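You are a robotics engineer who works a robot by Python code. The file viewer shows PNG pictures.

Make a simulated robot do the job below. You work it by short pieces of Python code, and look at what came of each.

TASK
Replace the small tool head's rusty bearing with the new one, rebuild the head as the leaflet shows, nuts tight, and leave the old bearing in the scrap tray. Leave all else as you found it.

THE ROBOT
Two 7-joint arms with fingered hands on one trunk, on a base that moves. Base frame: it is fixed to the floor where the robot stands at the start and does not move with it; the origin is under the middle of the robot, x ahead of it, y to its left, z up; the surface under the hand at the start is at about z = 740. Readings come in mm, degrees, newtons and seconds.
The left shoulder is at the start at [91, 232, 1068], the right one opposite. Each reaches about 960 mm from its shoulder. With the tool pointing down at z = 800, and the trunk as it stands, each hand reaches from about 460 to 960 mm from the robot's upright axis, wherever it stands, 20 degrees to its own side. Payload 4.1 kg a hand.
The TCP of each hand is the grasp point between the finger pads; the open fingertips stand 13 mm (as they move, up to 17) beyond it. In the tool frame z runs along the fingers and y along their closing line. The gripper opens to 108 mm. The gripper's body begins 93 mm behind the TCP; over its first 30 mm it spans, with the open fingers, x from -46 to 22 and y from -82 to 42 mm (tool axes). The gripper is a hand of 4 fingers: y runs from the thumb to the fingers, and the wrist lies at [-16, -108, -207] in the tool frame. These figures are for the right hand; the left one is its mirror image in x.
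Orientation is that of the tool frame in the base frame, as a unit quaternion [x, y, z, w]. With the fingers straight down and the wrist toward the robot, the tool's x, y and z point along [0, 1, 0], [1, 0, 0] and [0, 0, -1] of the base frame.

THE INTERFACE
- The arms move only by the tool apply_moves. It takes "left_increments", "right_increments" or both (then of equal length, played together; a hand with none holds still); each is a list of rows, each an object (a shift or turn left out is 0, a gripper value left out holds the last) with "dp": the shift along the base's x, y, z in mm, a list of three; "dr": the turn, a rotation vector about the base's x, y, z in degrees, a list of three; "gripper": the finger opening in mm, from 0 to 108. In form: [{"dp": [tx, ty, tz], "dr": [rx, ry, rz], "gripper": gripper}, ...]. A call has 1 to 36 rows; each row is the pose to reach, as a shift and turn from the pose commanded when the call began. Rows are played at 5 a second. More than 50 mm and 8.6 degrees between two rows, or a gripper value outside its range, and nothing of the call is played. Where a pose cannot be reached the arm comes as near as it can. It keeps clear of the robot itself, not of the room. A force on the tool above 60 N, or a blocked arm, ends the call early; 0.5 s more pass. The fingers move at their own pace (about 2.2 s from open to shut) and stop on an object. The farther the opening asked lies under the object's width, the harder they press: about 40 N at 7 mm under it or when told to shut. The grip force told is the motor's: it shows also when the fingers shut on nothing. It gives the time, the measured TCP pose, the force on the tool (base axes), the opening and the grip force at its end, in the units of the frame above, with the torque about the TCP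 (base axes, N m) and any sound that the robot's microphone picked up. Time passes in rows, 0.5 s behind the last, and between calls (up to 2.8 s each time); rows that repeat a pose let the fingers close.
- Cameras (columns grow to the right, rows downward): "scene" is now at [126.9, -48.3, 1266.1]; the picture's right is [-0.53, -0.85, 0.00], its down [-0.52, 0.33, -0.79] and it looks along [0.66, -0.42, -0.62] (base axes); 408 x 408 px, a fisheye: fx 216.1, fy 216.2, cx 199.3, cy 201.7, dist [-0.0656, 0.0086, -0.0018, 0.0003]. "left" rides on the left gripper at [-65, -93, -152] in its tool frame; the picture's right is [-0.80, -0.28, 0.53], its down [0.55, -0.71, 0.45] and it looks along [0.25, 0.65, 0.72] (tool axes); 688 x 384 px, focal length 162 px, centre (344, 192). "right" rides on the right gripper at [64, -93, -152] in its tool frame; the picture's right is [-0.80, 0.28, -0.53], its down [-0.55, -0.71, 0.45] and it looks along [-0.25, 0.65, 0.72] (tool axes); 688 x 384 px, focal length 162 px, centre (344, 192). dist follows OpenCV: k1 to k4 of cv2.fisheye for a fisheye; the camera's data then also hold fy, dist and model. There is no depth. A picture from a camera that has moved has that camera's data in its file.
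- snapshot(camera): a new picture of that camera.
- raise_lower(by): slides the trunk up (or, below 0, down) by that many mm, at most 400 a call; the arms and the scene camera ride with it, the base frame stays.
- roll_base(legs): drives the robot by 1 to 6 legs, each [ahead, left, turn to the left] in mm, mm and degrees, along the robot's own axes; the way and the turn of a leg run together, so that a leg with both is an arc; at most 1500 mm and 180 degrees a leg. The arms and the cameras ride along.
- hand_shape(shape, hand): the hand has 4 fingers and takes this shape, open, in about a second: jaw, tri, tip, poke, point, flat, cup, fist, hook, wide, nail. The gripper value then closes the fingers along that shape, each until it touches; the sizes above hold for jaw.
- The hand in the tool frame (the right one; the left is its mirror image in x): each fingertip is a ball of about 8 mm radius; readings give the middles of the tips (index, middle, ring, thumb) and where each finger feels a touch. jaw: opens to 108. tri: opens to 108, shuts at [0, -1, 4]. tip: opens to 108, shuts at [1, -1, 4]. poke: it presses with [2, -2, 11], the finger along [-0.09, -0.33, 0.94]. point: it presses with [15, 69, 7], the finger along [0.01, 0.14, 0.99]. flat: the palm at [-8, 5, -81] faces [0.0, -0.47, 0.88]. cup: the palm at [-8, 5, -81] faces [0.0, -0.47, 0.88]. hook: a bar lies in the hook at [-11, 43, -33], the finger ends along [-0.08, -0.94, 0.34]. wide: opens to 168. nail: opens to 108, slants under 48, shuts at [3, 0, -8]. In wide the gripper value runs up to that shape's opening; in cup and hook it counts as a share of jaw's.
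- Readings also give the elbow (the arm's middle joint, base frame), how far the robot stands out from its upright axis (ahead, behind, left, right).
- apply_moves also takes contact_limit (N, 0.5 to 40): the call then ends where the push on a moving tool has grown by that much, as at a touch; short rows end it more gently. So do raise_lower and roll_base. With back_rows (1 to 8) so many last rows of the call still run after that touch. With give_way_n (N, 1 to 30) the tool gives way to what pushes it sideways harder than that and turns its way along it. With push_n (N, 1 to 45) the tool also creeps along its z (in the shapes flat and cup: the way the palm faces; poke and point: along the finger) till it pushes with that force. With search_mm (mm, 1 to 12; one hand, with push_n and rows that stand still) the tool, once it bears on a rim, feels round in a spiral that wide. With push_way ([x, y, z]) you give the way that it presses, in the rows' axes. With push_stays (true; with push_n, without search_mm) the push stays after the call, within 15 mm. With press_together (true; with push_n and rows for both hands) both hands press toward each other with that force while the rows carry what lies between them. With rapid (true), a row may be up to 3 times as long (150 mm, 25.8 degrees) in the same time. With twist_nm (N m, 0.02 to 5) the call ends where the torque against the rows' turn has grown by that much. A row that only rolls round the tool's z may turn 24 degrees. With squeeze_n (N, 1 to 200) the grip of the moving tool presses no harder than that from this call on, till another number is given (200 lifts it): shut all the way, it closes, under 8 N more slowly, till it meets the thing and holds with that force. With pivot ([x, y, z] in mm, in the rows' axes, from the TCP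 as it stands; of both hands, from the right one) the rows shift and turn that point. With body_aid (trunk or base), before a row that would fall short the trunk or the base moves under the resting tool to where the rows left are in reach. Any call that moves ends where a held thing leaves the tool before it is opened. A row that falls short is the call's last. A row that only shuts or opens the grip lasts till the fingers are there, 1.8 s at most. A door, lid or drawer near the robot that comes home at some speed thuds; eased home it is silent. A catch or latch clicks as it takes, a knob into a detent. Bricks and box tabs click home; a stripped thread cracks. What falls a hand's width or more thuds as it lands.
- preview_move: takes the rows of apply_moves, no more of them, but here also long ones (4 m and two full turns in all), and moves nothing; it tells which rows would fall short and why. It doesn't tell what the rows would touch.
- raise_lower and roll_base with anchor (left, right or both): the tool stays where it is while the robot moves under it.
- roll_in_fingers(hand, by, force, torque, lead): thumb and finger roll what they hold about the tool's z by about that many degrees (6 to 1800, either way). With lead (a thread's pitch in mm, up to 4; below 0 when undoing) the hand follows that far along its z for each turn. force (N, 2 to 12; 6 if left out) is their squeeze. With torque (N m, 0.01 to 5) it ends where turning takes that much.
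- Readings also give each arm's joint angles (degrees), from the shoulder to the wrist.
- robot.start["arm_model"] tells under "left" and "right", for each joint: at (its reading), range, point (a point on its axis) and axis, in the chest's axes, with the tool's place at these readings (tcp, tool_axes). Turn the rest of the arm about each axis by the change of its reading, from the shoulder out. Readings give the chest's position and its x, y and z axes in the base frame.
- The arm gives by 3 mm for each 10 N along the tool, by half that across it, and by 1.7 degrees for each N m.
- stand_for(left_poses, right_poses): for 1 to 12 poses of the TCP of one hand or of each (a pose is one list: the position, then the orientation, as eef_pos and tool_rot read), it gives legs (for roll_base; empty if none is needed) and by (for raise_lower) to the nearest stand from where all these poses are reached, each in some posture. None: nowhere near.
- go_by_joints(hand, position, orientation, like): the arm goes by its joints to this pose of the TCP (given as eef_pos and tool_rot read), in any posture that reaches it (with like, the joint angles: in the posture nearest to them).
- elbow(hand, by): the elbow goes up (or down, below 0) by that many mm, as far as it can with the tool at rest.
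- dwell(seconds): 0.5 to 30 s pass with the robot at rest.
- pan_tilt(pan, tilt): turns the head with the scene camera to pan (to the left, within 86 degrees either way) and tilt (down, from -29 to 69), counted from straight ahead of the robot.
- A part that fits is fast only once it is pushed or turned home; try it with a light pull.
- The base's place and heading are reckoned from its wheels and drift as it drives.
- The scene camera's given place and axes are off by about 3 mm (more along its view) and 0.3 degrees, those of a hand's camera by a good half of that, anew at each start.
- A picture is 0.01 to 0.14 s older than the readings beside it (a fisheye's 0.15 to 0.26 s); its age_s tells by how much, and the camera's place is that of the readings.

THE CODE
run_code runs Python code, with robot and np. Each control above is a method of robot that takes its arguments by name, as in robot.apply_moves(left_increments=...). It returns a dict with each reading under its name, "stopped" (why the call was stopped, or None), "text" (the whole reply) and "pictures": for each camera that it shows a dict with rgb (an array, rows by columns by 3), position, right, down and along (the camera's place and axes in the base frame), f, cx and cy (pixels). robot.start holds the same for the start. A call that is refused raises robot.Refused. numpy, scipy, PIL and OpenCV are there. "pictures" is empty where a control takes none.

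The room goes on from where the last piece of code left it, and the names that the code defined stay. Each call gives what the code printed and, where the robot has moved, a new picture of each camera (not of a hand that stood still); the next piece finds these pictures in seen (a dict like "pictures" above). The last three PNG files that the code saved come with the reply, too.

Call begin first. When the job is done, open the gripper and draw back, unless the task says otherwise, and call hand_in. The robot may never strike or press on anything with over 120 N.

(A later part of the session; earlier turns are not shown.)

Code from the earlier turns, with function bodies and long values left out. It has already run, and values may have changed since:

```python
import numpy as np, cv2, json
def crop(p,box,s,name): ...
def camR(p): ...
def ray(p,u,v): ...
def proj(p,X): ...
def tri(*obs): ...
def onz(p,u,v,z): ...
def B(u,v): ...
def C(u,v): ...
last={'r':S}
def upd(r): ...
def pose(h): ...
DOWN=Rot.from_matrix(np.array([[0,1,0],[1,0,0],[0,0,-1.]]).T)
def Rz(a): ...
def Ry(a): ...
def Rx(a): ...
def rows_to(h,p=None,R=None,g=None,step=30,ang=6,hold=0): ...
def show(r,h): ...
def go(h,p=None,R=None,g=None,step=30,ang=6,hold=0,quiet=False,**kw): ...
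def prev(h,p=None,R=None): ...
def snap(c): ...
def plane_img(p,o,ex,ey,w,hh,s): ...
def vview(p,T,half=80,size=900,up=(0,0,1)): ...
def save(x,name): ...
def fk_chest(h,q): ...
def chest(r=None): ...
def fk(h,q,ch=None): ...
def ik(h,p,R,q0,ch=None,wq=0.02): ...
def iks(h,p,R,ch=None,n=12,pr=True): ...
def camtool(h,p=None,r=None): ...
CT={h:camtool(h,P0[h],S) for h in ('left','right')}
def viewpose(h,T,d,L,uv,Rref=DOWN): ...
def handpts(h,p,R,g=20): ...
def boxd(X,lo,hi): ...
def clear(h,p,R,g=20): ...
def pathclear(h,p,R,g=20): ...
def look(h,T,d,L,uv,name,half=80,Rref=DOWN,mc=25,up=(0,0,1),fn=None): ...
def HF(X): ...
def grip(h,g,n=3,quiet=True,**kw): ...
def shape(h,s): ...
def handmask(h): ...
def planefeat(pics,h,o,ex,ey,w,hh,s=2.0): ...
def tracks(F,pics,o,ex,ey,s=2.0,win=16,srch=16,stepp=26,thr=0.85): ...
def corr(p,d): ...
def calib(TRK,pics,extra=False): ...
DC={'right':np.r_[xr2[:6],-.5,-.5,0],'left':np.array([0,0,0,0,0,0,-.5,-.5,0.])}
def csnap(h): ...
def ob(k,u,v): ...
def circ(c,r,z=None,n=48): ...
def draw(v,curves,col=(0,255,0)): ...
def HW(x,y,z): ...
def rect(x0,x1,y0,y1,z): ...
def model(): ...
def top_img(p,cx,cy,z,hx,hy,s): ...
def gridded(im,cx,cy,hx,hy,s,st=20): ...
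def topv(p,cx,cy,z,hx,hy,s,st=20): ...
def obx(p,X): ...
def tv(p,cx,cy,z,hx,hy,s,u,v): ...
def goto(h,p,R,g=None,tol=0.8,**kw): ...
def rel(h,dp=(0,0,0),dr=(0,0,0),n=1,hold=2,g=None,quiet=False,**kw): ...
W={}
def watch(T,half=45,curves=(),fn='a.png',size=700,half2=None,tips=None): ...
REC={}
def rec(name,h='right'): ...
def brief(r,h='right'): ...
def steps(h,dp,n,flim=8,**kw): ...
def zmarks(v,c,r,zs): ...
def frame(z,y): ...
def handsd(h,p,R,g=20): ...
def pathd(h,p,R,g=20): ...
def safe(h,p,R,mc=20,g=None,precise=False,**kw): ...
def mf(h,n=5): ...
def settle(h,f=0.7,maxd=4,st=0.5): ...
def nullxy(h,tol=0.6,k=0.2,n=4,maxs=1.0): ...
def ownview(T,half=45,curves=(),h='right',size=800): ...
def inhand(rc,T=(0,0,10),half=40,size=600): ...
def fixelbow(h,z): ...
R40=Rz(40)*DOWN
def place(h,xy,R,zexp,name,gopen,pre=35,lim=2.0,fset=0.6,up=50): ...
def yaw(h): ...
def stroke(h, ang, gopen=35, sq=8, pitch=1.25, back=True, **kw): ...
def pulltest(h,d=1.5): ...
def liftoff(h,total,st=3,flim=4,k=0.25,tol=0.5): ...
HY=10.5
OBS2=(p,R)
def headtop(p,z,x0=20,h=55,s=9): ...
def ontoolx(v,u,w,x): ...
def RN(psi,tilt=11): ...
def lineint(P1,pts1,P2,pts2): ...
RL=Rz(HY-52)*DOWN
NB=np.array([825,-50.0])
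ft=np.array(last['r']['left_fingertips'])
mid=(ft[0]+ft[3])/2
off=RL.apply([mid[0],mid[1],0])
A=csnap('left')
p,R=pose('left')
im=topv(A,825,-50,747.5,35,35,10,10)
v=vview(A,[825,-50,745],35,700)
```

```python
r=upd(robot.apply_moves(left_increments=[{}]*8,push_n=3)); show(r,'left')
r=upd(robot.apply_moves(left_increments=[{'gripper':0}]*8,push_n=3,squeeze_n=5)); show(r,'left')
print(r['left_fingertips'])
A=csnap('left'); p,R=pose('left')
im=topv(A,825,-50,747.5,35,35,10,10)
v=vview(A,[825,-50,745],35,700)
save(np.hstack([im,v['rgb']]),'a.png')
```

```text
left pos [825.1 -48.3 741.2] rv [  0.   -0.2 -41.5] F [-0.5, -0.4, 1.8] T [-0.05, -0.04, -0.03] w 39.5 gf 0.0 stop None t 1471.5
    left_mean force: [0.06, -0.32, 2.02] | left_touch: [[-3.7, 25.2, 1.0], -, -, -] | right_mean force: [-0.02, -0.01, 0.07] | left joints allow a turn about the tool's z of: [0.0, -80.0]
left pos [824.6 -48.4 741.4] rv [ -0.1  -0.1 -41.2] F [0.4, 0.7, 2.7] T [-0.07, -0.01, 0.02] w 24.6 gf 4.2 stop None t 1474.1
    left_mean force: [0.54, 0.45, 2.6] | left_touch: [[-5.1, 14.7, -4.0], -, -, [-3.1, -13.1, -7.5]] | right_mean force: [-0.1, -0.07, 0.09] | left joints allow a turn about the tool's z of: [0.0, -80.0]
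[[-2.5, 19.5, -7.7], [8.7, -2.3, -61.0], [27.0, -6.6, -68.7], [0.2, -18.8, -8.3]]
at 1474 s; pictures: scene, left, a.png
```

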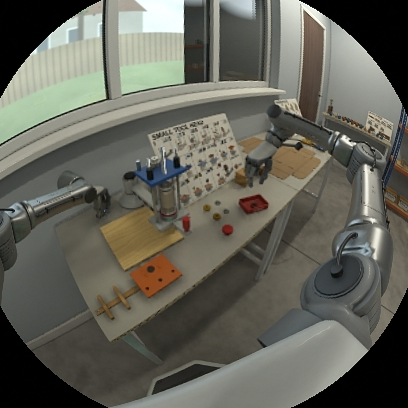

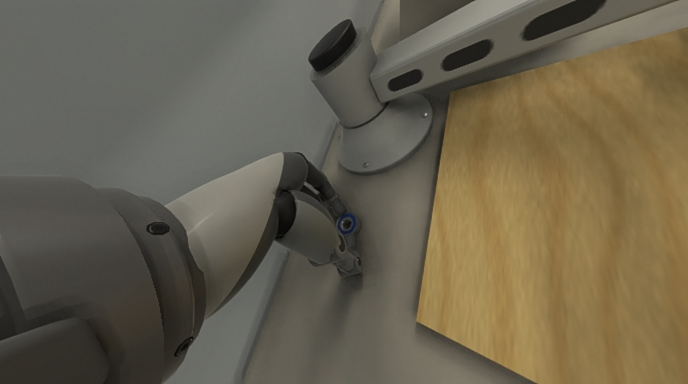

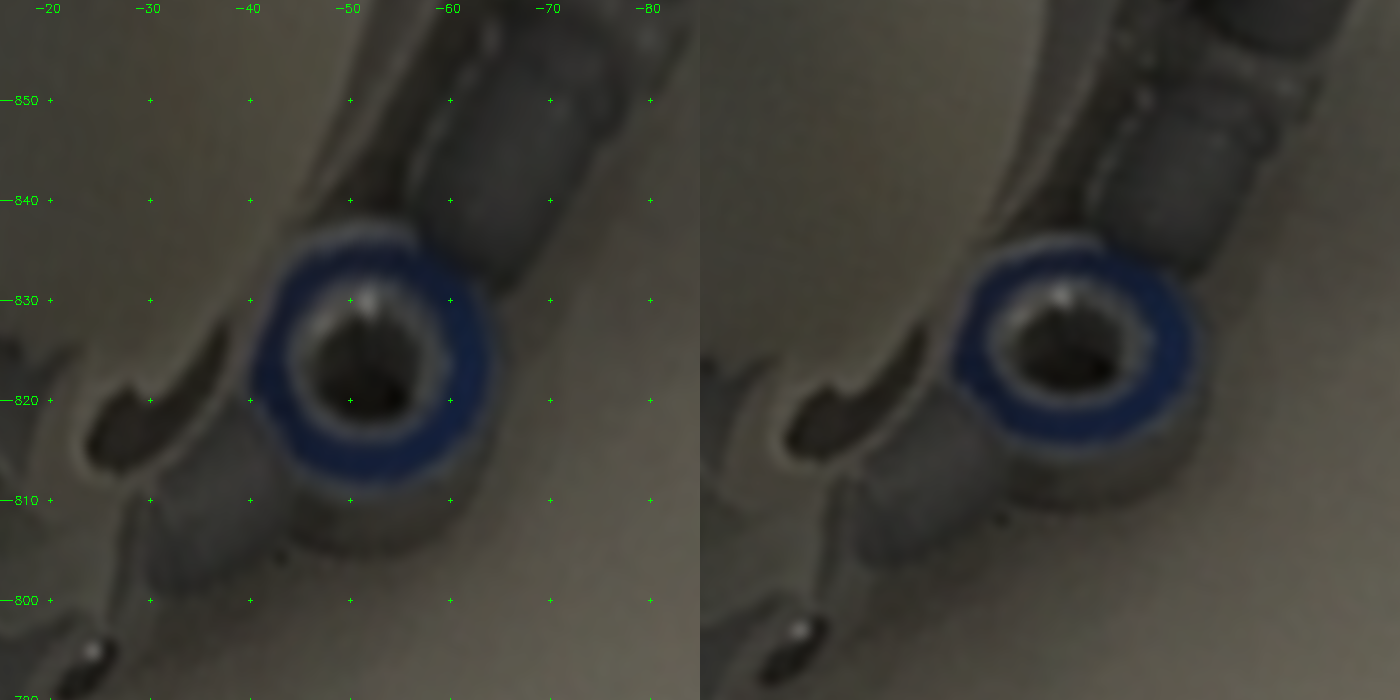

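```python
r=rel('left',(0,0,9),n=2,hold=3)
print(r['left_fingertips'])
def tview(h,T=(0,0,0),half=30,size=700,curves=()):
    # picture in tool coordinates (independent of the pose noise)
    c,M=CT[h]; s=snap(h); P={'rgb':s['rgb'],'position':np.array(c,float),'right':M[0],'down':M[1],'along':M[2],'f':s['f'],'cx':s['cx'],'cy':s['cy']}
    v=vview(P,T,half,size,up=(0,0,-1)); v['P']=P; v['im']=draw(v,curves); return v
print(CT['left'],DC['left'])
v=tview('left',(0,0,-3),curves=[circ([-4,0.8,-6],14),circ([-4,0.8,2],14),circ([-4,0.8,-6],6)])
save(np.hstack([v['im'],v['rgb']]),'a.png')
```

```text
left pos [825.4 -47.6 748. ] rv [ -0.1  -0.1 -41.3] F [0.4, -0.2, -0.5] T [0.02, 0.03, 0.01] w 23.7 gf 2.9 stop None t 1475.2
    left_mean force: [-0.42, -0.02, -0.43] | left_touch: [[-3.5, 15.1, -8.6], -, -, [-1.8, -13.6, -8.3]] | right_mean force: [0.15, -0.53, 0.14] | left joints allow a turn about the tool's z of: [0.0, -80.0]
[[-2.5, 19.5, -7.7], [9.0, -3.0, -57.5], [26.7, -6.2, -66.7], [0.2, -18.8, -8.3]]
(array([ -66.6,  -91.9, -153.5]), array([[-0.8, -0.3,  0.5],
       [ 0.5, -0.7,  0.4],
       [ 0.2,  0.6,  0.7]])) [-1.1 -2.   1.3 -0.4  0.1 -0.1 -0.5 -0.5  0. ]
at 1475 s; pictures: scene, left, a.png
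```

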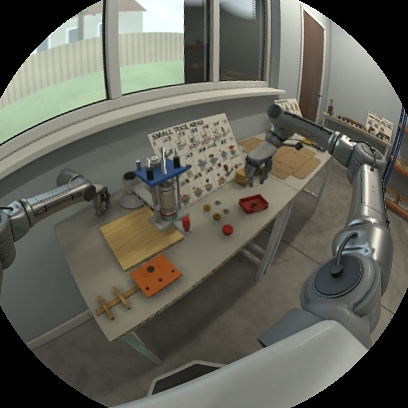

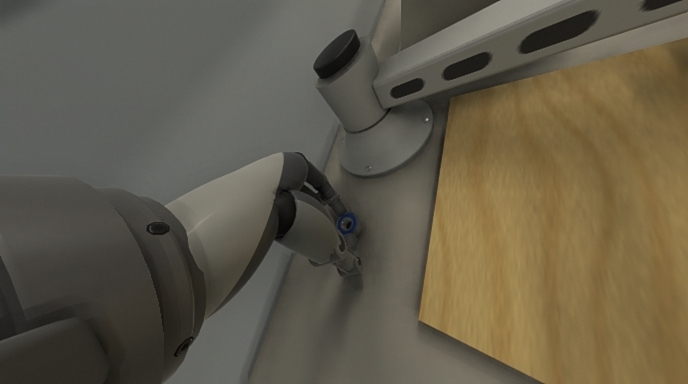

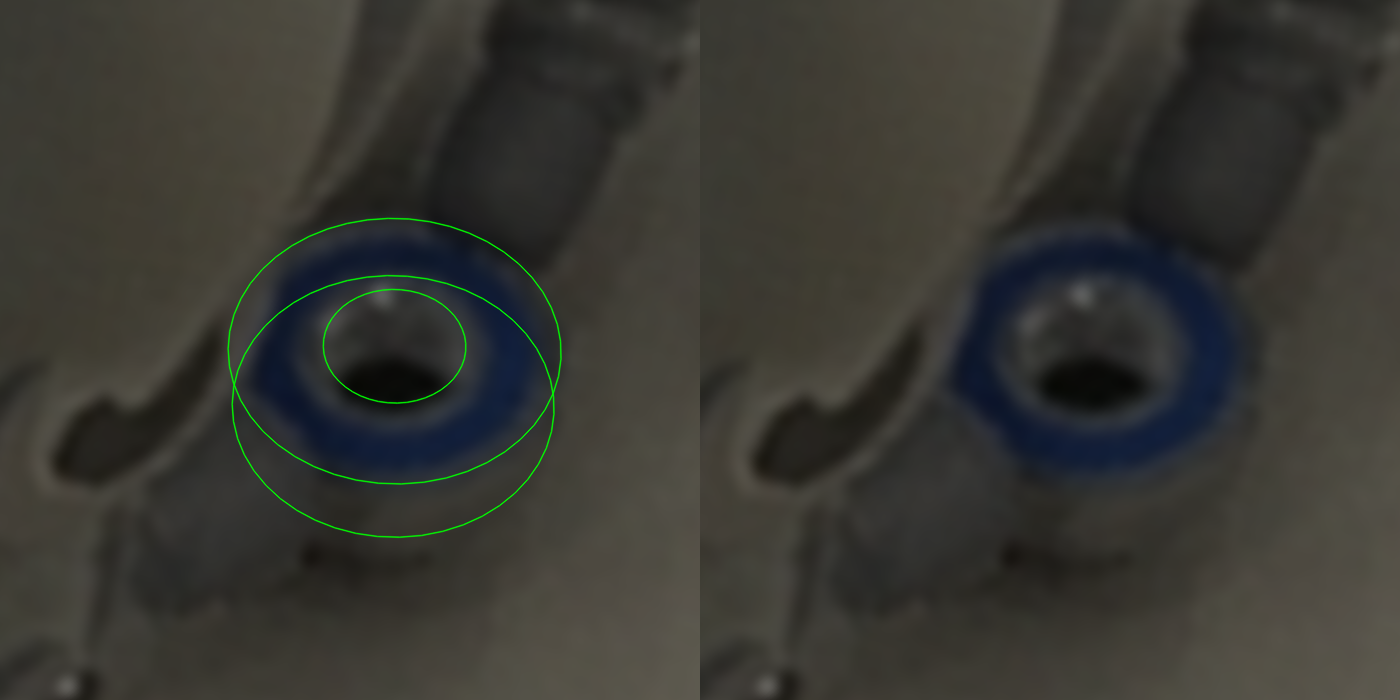

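```python
v0=v
r=upd(robot.dwell(seconds=8)); brief(r,'left'); print(r['left_touch'],r['left_fingertips'])
r=rel('left',(0,0,6),n=1,hold=0,quiet=True); r=rel('left',(0,0,-6),n=1,hold=2,quiet=True); brief(r,'left'); print(r['left_touch'],r['left_fingertips'])
cv=[circ([-4,0.8,-6],14),circ([-4,0.8,2],14),circ([-4,0.8,-6],6)]
v=tview('left',(0,0,-3),curves=cv)
save(np.hstack([v0['im'],v['im']]),'a.png')
```

```text
[825.5 -47.5 748.1] F [-0.11, 0.01, -0.32] T [-0.01, 0.01, -0.03] w 23.0 gf 2.8  
[[-3.1, 14.5, -6.6], None, None, [-2.4, -13.1, -7.3]] [[-1.6, 20.3, -7.4], [9.8, -3.9, -57.2], [26.9, -6.4, -65.5], [0.1, -19.3, -9.5]]
[824.6 -49.  748. ] F [-0.17, 0.0, -0.37] T [0.01, -0.02, 0.0] w 24.6 gf 3.2  
[[-2.2, 14.5, -7.8], None, None, [-3.4, -12.2, -8.0]] [[-1.5, 20.3, -7.9], [9.8, -3.9, -57.2], [26.9, -6.4, -65.5], [0.1, -19.3, -9.5]]
at 1485 s; pictures: scene, a.png
```

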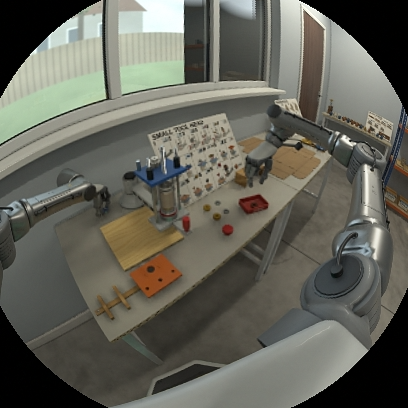

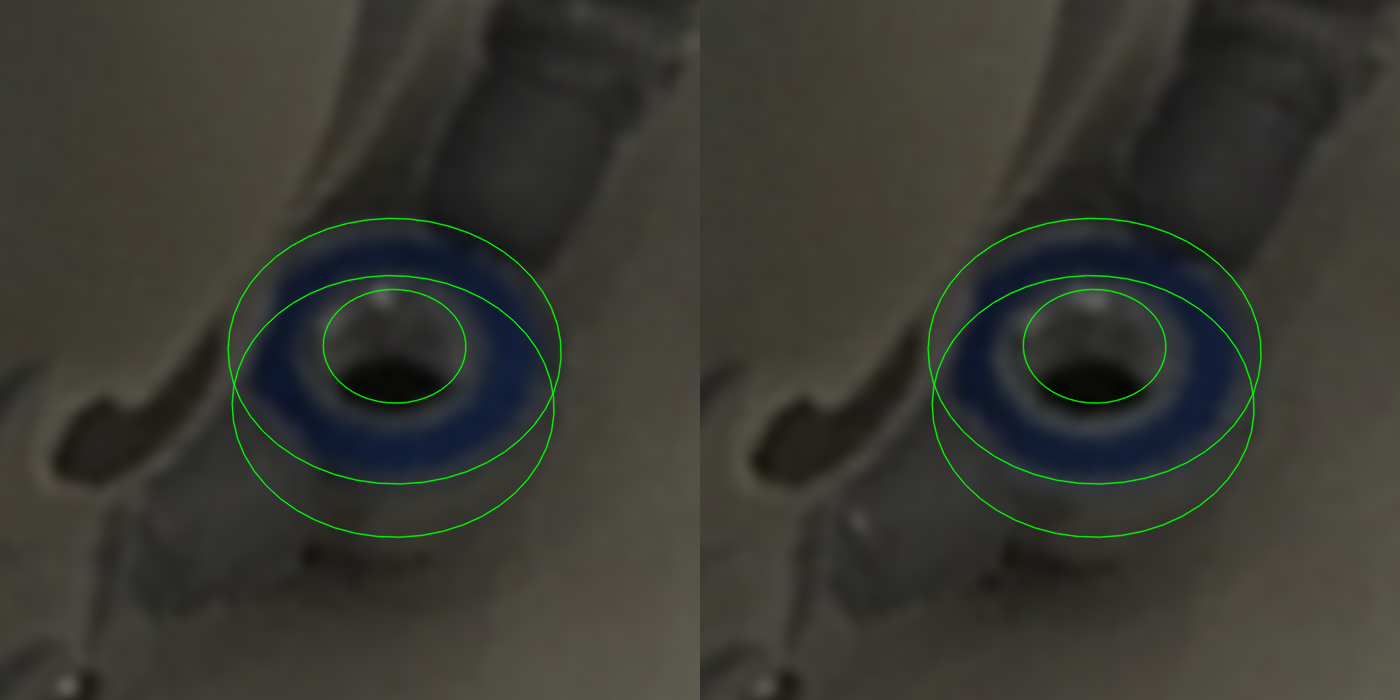

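```python
v1=v
safe('right',[560,-480,960],R40,mc=15)
safe('right',[620,-420,960],OBS2[1],mc=15)
safe('right',OBS2[0],OBS2[1],mc=10,precise=True)
r=last['r']; brief(r,'left'); print(r['left_touch'],r['left_fingertips'])
v=tview('left',(0,0,-3),curves=cv)
def bluec(v):
    a=v['rgb'].astype(float); m=np.clip((a[...,2]-a[...,0])/(a.sum(-1)+1)-0.08,0,None); m=cv2.GaussianBlur(m,(0,0),3); m=m>0.5*np.percentile(m[m>0.02],80)
    ys,xs=np.nonzero(m); return xs.mean().round(1),ys.mean().round(1),xs.min(),xs.max(),ys.min(),ys.max()
print(bluec(v0),bluec(v1),bluec(v))
W['right']=csnap('right')
save(np.hstack([v['im'],vview(W['right'],[595,-233,1015],70,700)['rgb']]),'a.png')
```

```text
right pos [ 556.7 -484.6  953. ] rv [-0.2  0.3 43.1] F [-0.9, 1.1, -0.1] T [-0.02, 0.01, 0.01] w 32.4 gf 0.1 stop stopped in row 8 (left hand): the held thing left the tool; the commanded pose is now the measured one t 1487.1
    right joints allow a turn about the tool's z of: [180.0, -150.0] | stopped in row 8 (left hand): the held thing left the tool; the commanded pose is now the measured one
right pos [ 619.  -419.3  960.3] rv [ 37.8 -13.8   5.3] F [-0.3, -0.8, -0.1] T [0.01, -0.01, -0.02] w 32.4 gf 0.0 stop None t 1490.0
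    right joints allow a turn about the tool's z of: [0.0, 0.0]
right pos [ 665.5 -347.6  933.5] rv [ 37.5 -14.    5.7] F [-0.2, -0.2, -0.8] T [0.0, -0.01, 0.01] w 32.4 gf 0.0 stop None t 1491.3
    left_mean force: [-0.25, -0.14, 1.97] | right_mean force: [0.23, -0.15, 0.35] | right joints allow a turn about the tool's z of: [0.0, 0.0]
[825.3 -48.1 748.1] F [-0.25, -0.14, 1.97] T [0.0, -0.02, -0.02] w 0.0 gf 5.2  
Traceback (most recent call last):
  File "code123", line 5, in <module>
    r=last['r']; brief(r,'left'); print(r['left_touch'],r['left_fingertips'])
                                        ~^^^^^^^^^^^^^^
KeyError: 'left_touch'
at 1491 s; pictures: scene, right, left
```

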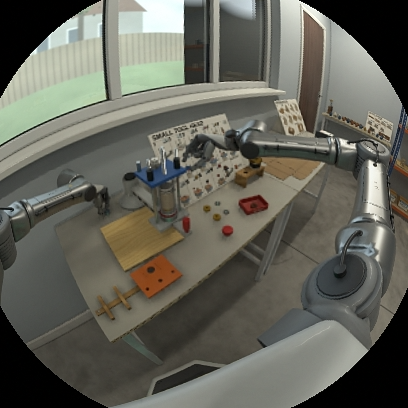

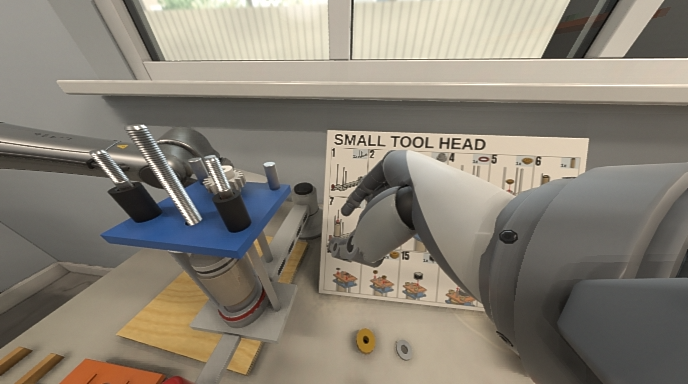

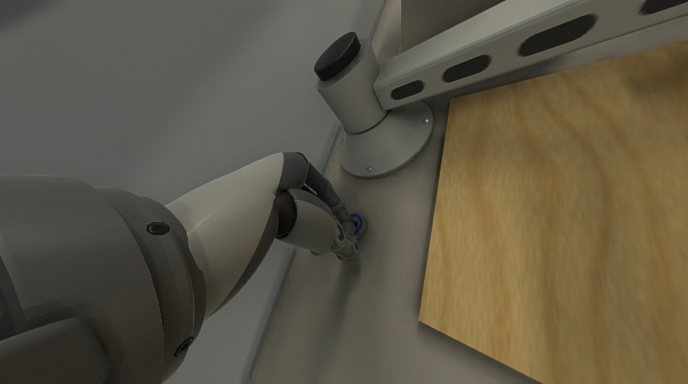

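```python
r=rel('left',(0,0,40),n=4,quiet=True); brief(r,'left')
grip('left',39,n=4)
for k in ('washL_seat','washL_free','washR_free','brg_seat'):
    q=REC[k]['r']; print(k,q['right_eef_pos'],q.get('right_touch'),q['right_fingertips'],q['right_gripper_width'],q['right_gripper_force'])
A=csnap('left')
save(topv(A,790,-40,748,80,80,6,20),'a.png')
```

```text
[823.9 -49.9 788. ] F [-0.19, -0.2, -0.07] T [-0.02, 0.02, -0.03] w 0.0 gf 5.4  
washL_seat [587.2, -188.3, 1007.6] [[-2.7, 11.2, -0.6], None, None, [0.0, -10.2, -2.7]] [[1.7, 13.6, -7.8], [-8.7, -4.3, -58.6], [-26.4, -7.0, -66.9], [1.5, -14.1, -8.9]] 13.3 4.7
washL_free [586.1, -188.6, 1031.0] [[-2.4, 11.4, -0.9], None, None, [-3.5, -8.9, -1.8]] [[1.7, 13.6, -7.8], [-8.6, -3.3, -57.0], [-27.6, -6.9, -66.2], [1.5, -14.1, -8.9]] 12.6 3.3
washR_free [603.6, -274.0, 1032.1] [[1.0, 11.8, -0.8], None, None, [-1.0, -10.2, -1.3]] [[3.8, 16.1, -8.4], [-8.7, -4.1, -59.4], [-26.8, -5.6, -66.1], [0.8, -15.3, -8.7]] 14.5 2.8
brg_seat [594.0, -233.6, 974.8] [[0.6, 14.6, -1.2], None, None, [-2.3, -12.9, -3.2]] [[2.1, 18.8, -8.0], [-8.6, -3.3, -60.8], [-27.5, -5.8, -68.6], [1.6, -18.7, -9.3]] 21.5 5.2
at 1494 s; pictures: scene, left, a.png
```

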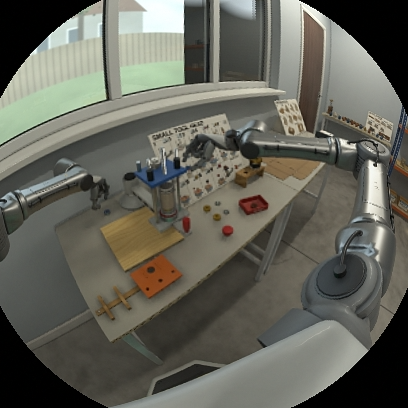

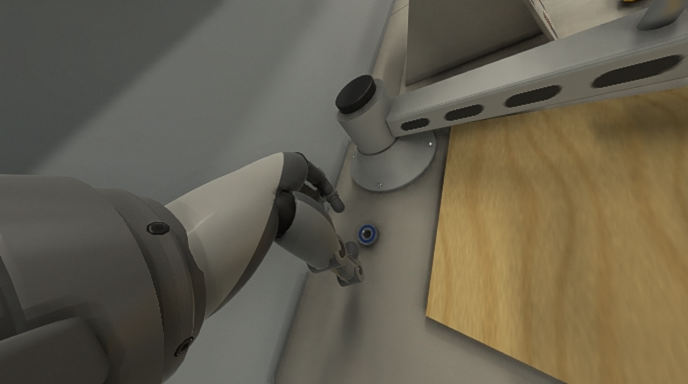

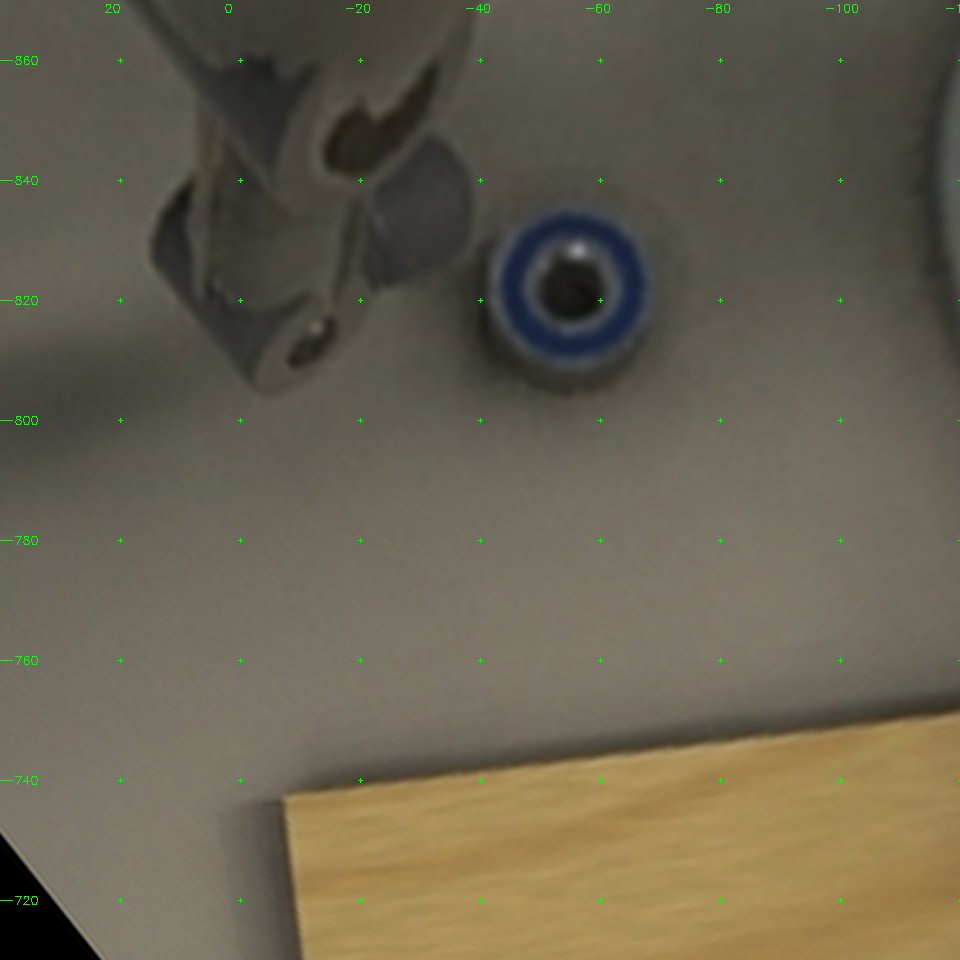

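```python
def toolpic(h):
    c,M=CT[h]; s=snap(h); return {'rgb':s['rgb'],'position':np.array(c,float),'right':M[0],'down':M[1],'along':M[2],'f':s['f'],'cx':s['cx'],'cy':s['cy']}
def tplane(P,z,half=30,s=10,c=(0,0)):
    # image: columns = tool +x ... rows = tool -y
    o=np.array([c[0]+half,c[1]+half,z]); im=plane_img(P,o,np.array([-1.,0,0]),np.array([0,-1.,0]),2*half,2*half,s).copy(); return im
def findblue(P,z,half=30,s=10):
    im=tplane(P,z,half,s); a=im.astype(float); m=(a[...,2]-a[...,0])/(a.sum(-1)+1); m=np.clip(m,0,None)
    k=np.zeros((27*s+1,27*s+1),np.float32); yy,xx=np.mgrid[:27*s+1,:27*s+1]; rr=np.hypot(xx-13.5*s,yy-13.5*s)/s
    k[(rr>8.2)&(rr<12)]=1; k[(rr<7)]=-0.5; k[(rr>12.6)&(rr<13.5)]=-1
    res=cv2.filter2D(m.astype(np.float32),-1,k,borderType=cv2.BORDER_CONSTANT); j,i=np.unravel_index(res.argmax(),res.shape)
    cv2.circle(im,(int(i),int(j)),14*s,(0,255,0),1); cv2.circle(im,(int(i),int(j)),6*s,(0,255,0),1); cv2.drawMarker(im,(half*s,half*s),(255,0,0),cv2.MARKER_CROSS,15,1)
    return np.array([half-i/s,half-j/s]),im
print('first grasp',findblue(v0['P'],-7)[0],findblue(v1['P'],-7)[0])
goto('left',[822.3,-55.3,752],RL)
P=toolpic('left'); z=pose('left')[0][2]-748.4
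c,im=findblue(P,z); print(z,c)
save(np.hstack([findblue(v0['P'],-7)[1],im]),'a.png')
```

```text
first grasp [-4.8 -0.2] [-5.  -0.6]
left pos [820.8 -54.  753. ] rv [ -0.1   0.1 -41.4] F [0.2, 0.8, -0.1] T [0.0, 0.03, -0.01] w 38.8 gf 0.1 stop None t 1496.8
    left_mean force: [-0.09, -0.53, 0.01] | right_mean force: [-0.19, 0.1, -0.1] | left joints allow a turn about the tool's z of: [0.0, -80.0]
4.600000000000023 [-2.  -1.3]
at 1497 s; pictures: scene, left, a.png
```

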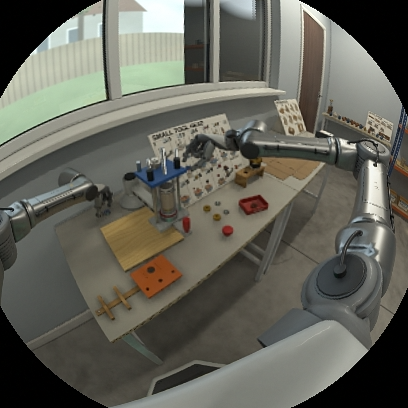

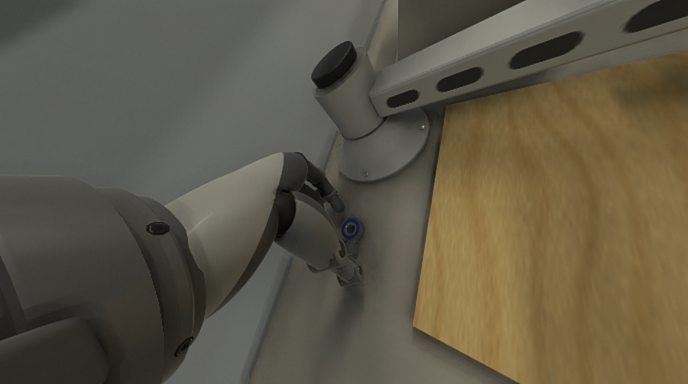

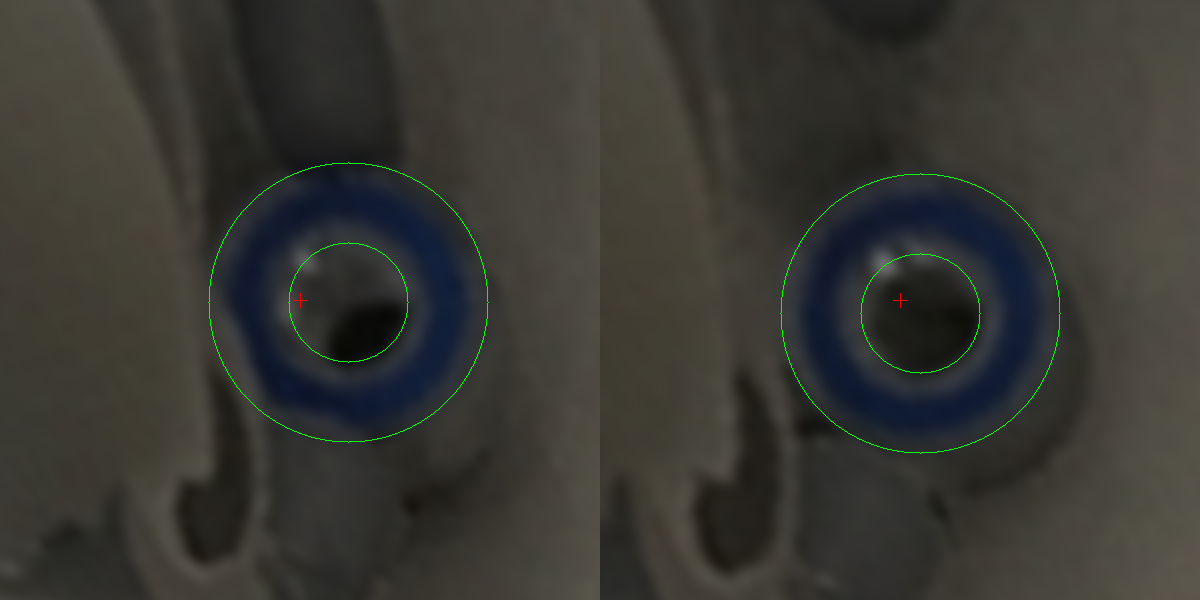

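```python
r=rel('left',(0,0,-9),n=3,hold=3,quiet=True); brief(r,'left')
r=upd(robot.apply_moves(left_increments=[{}]*8,push_n=3)); brief(r,'left'); print(r.get('left_touch'),r['left_fingertips'])
P=toolpic('left'); c,im=findblue(P,-7); print(c)
save(np.hstack([findblue(v0['P'],-7)[1],im]),'a.png')
```

```text
[822.1 -54.3 742.5] F [0.17, -0.06, 0.02] T [0.01, 0.01, 0.01] w 38.8 gf 0.0  
[822.6 -55.2 740.9] F [-0.1, -0.17, 2.76] T [-0.07, -0.1, -0.01] w 38.3 gf 0.1  
[[-3.8, 25.6, 2.4], None, None, None] [[-1.6, 26.7, -6.8], [10.9, -3.9, -50.5], [27.4, -7.5, -59.6], [1.9, -27.7, -9.0]]
[-2.6 -2.2]
at 1500 s; pictures: scene, left, a.png
```

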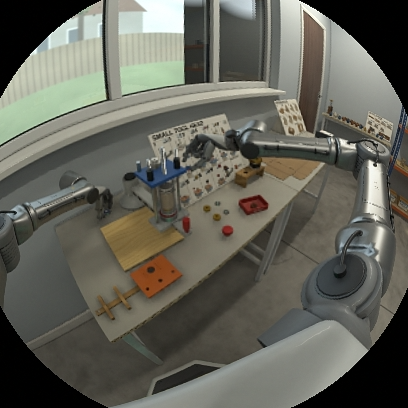

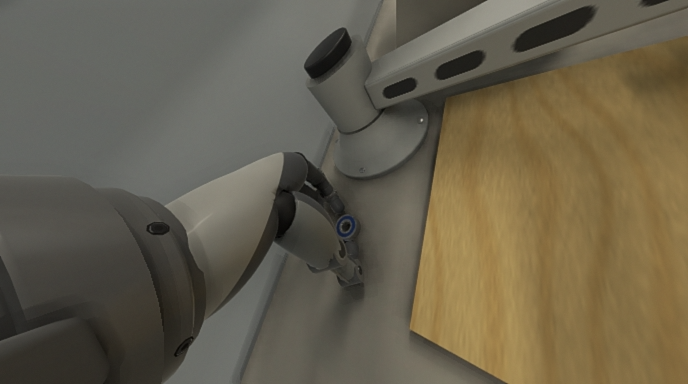

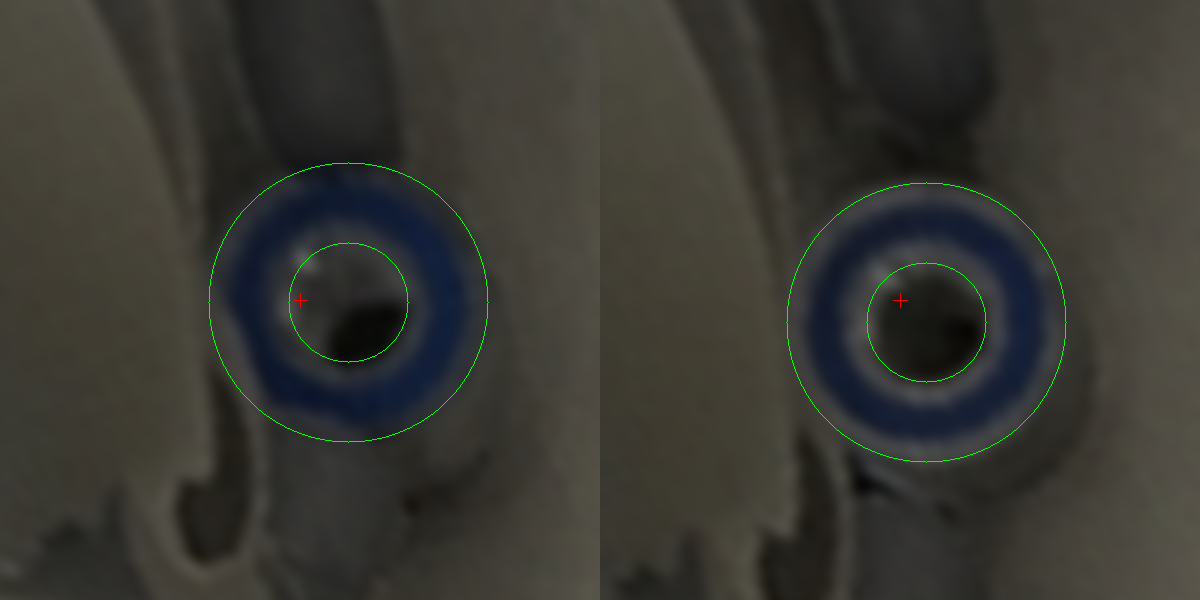

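```python
RL2=RL*Rx(-3)
r=rel('left',(0,0,2.5),hold=1,quiet=True)
r=rel('left',RL.apply([-0.7,-1.8,0]),RL.apply([-3,0,0]),n=2,hold=3,quiet=True); brief(r,'left')
r=upd(robot.apply_moves(left_increments=[{}]*8,push_n=3)); brief(r,'left'); print(r.get('left_touch'),r['left_fingertips'])
P=toolpic('left'); c,im0=findblue(P,-7); print(c)
r=upd(robot.apply_moves(left_increments=[{'gripper':0}]*8,push_n=3,squeeze_n=5)); brief(r,'left'); print(r.get('left_touch'),r['left_fingertips'])
P=toolpic('left'); c,im1=findblue(P,-7); print(c)
r=rel('left',(0,0,6),n=2,hold=2,quiet=True); brief(r,'left'); print(r.get('left_touch'))
for i in range(4):
    P=toolpic('left'); c,im2=findblue(P,-7); print(last['r']['time_s'],c)
    r=upd(robot.dwell(seconds=3)); brief(r,'left'); print(r.get('left_touch'))
P=toolpic('left'); c,im2=findblue(P,-7); print(c)
save(np.hstack([im0,im1,im2]),'a.png')
```

```text
[821.1 -53.1 741.9] F [-0.1, 0.2, 0.28] T [0.0, -0.01, 0.01] w 38.7 gf 0.0  
[821.  -53.5 741.5] F [-0.18, 0.37, 2.82] T [0.07, 0.06, 0.02] w 38.8 gf 0.0  
[None, None, None, [-3.7, -23.9, 0.0]] [[-0.9, 26.4, -7.6], [10.9, -3.9, -50.5], [27.4, -7.5, -59.6], [1.9, -27.7, -9.0]]
[-2.4  0.2]
[819.3 -52.5 741. ] F [-0.21, 0.47, 2.64] T [0.0, 0.0, 0.02] w 24.6 gf 5.5  
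[[-1.6, 14.0, -6.2], None, None, [-3.5, -14.3, -6.8]] [[-2.7, 19.3, -8.2], [9.3, -2.8, -60.9], [27.1, -5.8, -68.6], [-0.1, -19.8, -10.1]]
[-2.5 -1.1]
[820.5 -53.6 744.9] F [-0.35, 0.09, -0.12] T [0.0, -0.02, -0.04] w 24.6 gf 4.8  
[[-0.2, 12.7, -7.9], None, None, [-0.4, -14.1, -9.7]]
1507.6 [-2.6 -1.3]
[820.4 -53.7 744.8] F [0.15, 0.02, -0.42] T [0.0, -0.02, 0.01] w 24.6 gf 5.2  
[[-1.1, 13.3, -7.7], None, None, [-1.4, -13.7, -8.9]]
1510.6 [-2.6 -1.3]
[820.4 -53.7 744.8] F [-0.14, 0.02, -0.38] T [0.03, -0.01, 0.02] w 24.6 gf 5.1  
[[-1.4, 13.4, -7.8], None, None, [-1.7, -14.4, -8.5]]
1513.6 [-2.6 -1.3]
[820.4 -53.7 744.9] F [0.01, 0.01, -0.24] T [-0.02, 0.0, -0.01] w 24.6 gf 5.3  
[[-0.6, 13.1, -8.6], None, None, [-0.7, -13.7, -8.5]]
1516.6 [-2.6 -1.3]
[820.4 -53.7 744.8] F [0.08, 0.04, -0.3] T [-0.03, -0.02, 0.02] w 24.6 gf 5.4  
[[-0.8, 12.8, -8.4], None, None, [-0.7, -13.5, -9.0]]
[-2.6 -1.3]
at 1520 s; pictures: scene, left, a.png
```

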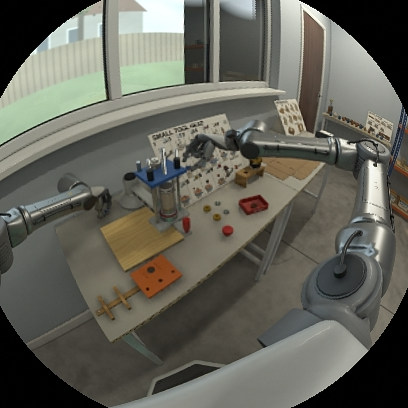

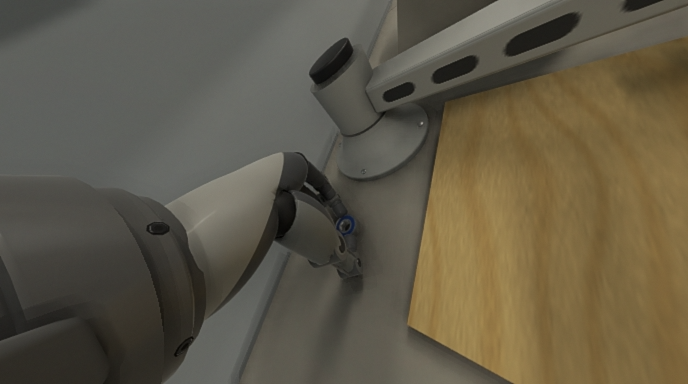

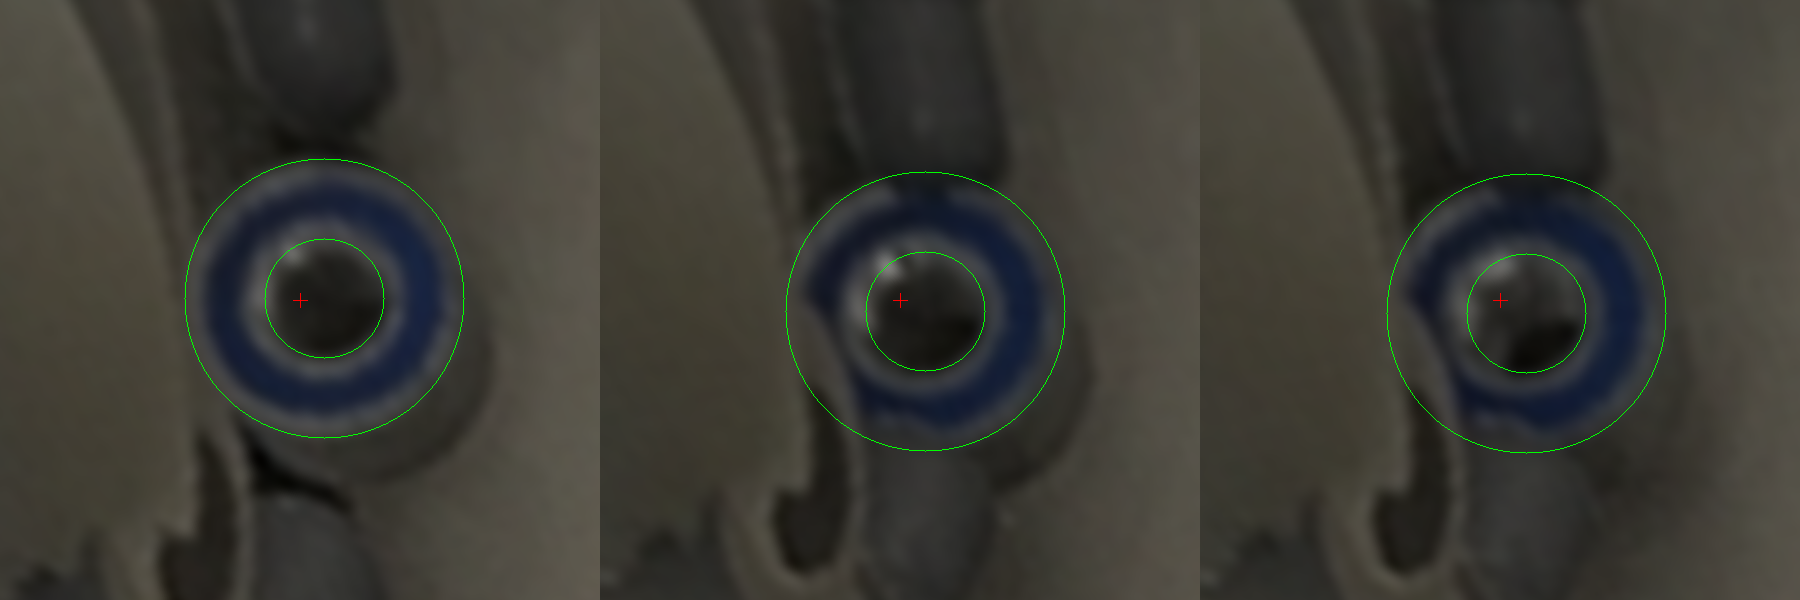

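```python
rows=[{'dp':d} for d in ([-12,0,2],[-24,0,2],[-24,12,2],[-12,12,10],[-12,0,2],[0,0,0],[0,0,0],[0,0,0])]
r=upd(robot.apply_moves(left_increments=rows)); brief(r,'left'); print(r.get('left_touch'))
P=toolpic('left'); c,im2=findblue(P,-7); print(c)
for p in ([780,-60,880],[680,-100,1090],[596,-232,1080],[596,-232,1000]):
    print(p,clear('left',np.array(p),RL2,25),handsd('left',p,RL2,25)); prev('left',p,RL2)
print(clear('left',np.array([596,-232,973]),RL2*Ry(-10),25),handsd('left',[596,-232,973],RL2*Ry(-10),25)); prev('left',[596,-232,973],RL2*Ry(-10))
```

```text
[820.4 -53.1 745.7] F [0.04, 0.06, -0.49] T [0.0, 0.01, -0.01] w 24.6 gf 4.6  
[[-0.9, 13.4, -7.1], None, None, [-1.5, -14.9, -9.3]]
[-2.5 -1.3]
[780, -60, 880] {'head': 94, 'top': 133, 'handle': 89, 'table': 112, 'leaf': 165} 248.52192918776854
every row is in reach
left fingertips at the last pose, as now bent (base frame): [[792.0, -74.0, 888.0], [781.0, -50.0, 940.0], [790.0, -34.0, 947.0], [764.0, -47.0, 888.0]]
[680, -100, 1090] {'head': 67, 'top': 80, 'handle': 227, 'table': 322, 'leaf': 205} 243.02788750783054
every row is in reach
left fingertips at the last pose, as now bent (base frame): [[692.0, -114.0, 1098.0], [681.0, -90.0, 1150.0], [690.0, -74.0, 1157.0], [664.0, -87.0, 1098.0]]
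[596, -232, 1080] {'head': 37, 'top': 9, 'handle': 202, 'table': 312, 'leaf': 197} 125.94446840730313
every row is in reach
left fingertips at the last pose, as now bent (base frame): [[608.0, -246.0, 1088.0], [597.0, -222.0, 1140.0], [606.0, -206.0, 1147.0], [580.0, -219.0, 1088.0]]
[596, -232, 1000] {'head': -12, 'top': -13, 'handle': 122, 'table': 232, 'leaf': 160} 99.61665802878849
every row is in reach
left fingertips at the last pose, as now bent (base frame): [[608.0, -246.0, 1008.0], [597.0, -222.0, 1060.0], [606.0, -206.0, 1067.0], [580.0, -219.0, 1008.0]]
{'head': -15, 'top': -27, 'handle': 95, 'table': 205, 'leaf': 144} 92.94452575796753
every row is in reach
left fingertips at the last pose, as now bent (base frame): [[609.0, -245.0, 981.0], [604.0, -214.0, 1030.0], [614.0, -197.0, 1035.0], [582.0, -218.0, 981.0]]
at 1521 s; pictures: scene
```

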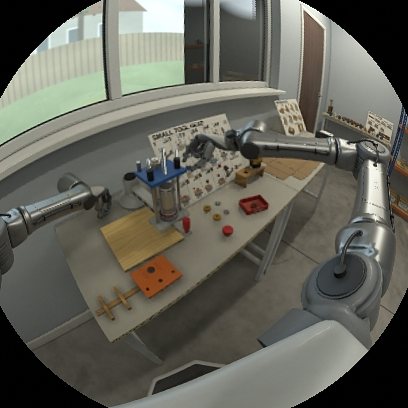

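```python
def chk(r):
    if r['stopped']: show(r,'left'); show(r,'right'); raise RuntimeError('stopped')
    return r
chk(go('left',[790,-58,860],RL2,step=14,quiet=True))
chk(go('left',[670,-115,1075],RL2,step=16,quiet=True))
r=chk(go('left',[596.5,-232,1075],RL2,step=14,quiet=True))
r=chk(go('left',[596.5,-232,1059],RL2,step=6,hold=3,quiet=True)); brief(r,'left'); print(r.get('left_touch'))
P=toolpic('left'); c,im2=findblue(P,-7); print(c)
RODT=np.array([595.3,-233.2,1047])
p,R=pose('left'); bc=p+R.apply([-2,-0.7,-7])
watch([595.3,-233.2,1052],half=32,curves=[circ(RODT,5),circ(bc,14),circ(bc,6),circ(bc-[0,0,8],14)])
```

```text
[ 597.  -230.9 1057.6] F [0.29, -0.07, -0.4] T [-0.04, 0.0, -0.04] w 22.8 gf 5.3  
[[-1.3, 13.1, -8.3], None, None, [-0.4, -13.9, -8.1]]
[-2.8 -1.9]
at 1531 s; pictures: scene, left, a.png
```

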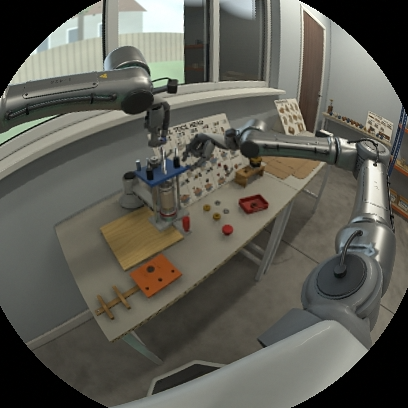

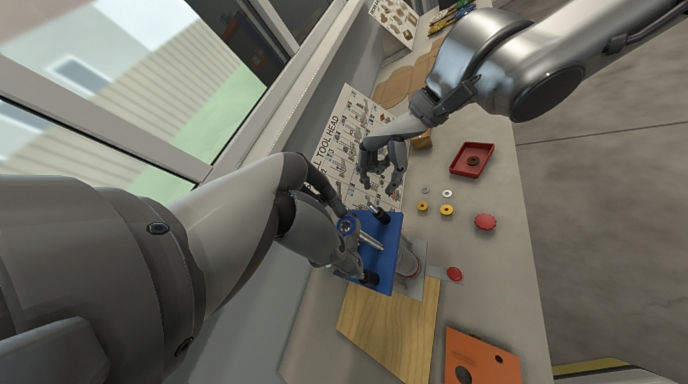

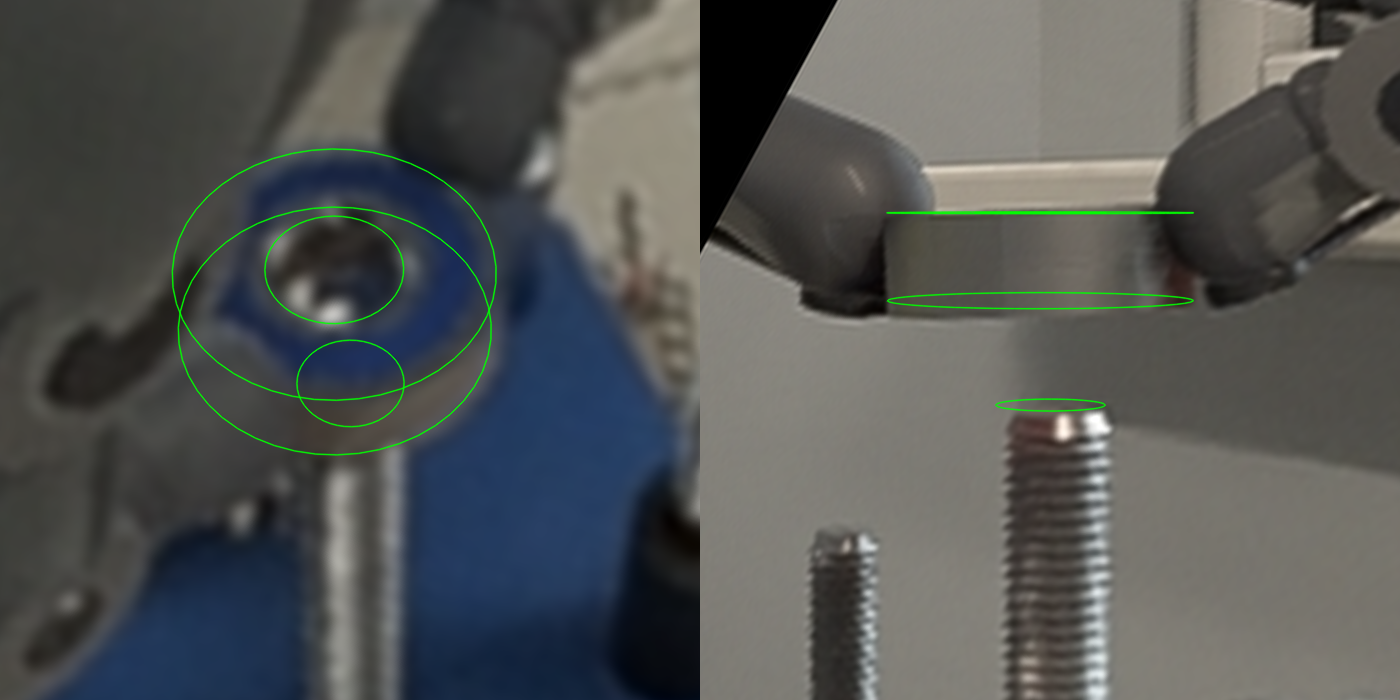

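```python
def solve2(eL,eR):
    M=np.array([W['leftv']['right'][:2],W['rightv']['right'][:2]]); d=np.linalg.solve(M,[eL,eR]); print('axes',M.round(2).tolist(),'shift',d.round(2)); return np.array([d[0],d[1],0])
d=solve2(2.0,1.7)
r=chk(rel('left',d+[0,0,-5.5],n=2,hold=3,quiet=True)); brief(r,'left')
p,R=pose('left'); bc=p+R.apply([-2,-0.7,-7])
watch([595.3,-233.2,1050],half=25)
```

```text
axes [[-0.15, -0.99], [0.93, -0.36]] shift [ 1.  -2.2]
[ 597.9 -232.7 1053.9] F [0.17, 0.01, -0.48] T [0.01, 0.01, 0.01] w 23.8 gf 5.0
at 1532 s; pictures: scene, left, a.png
```

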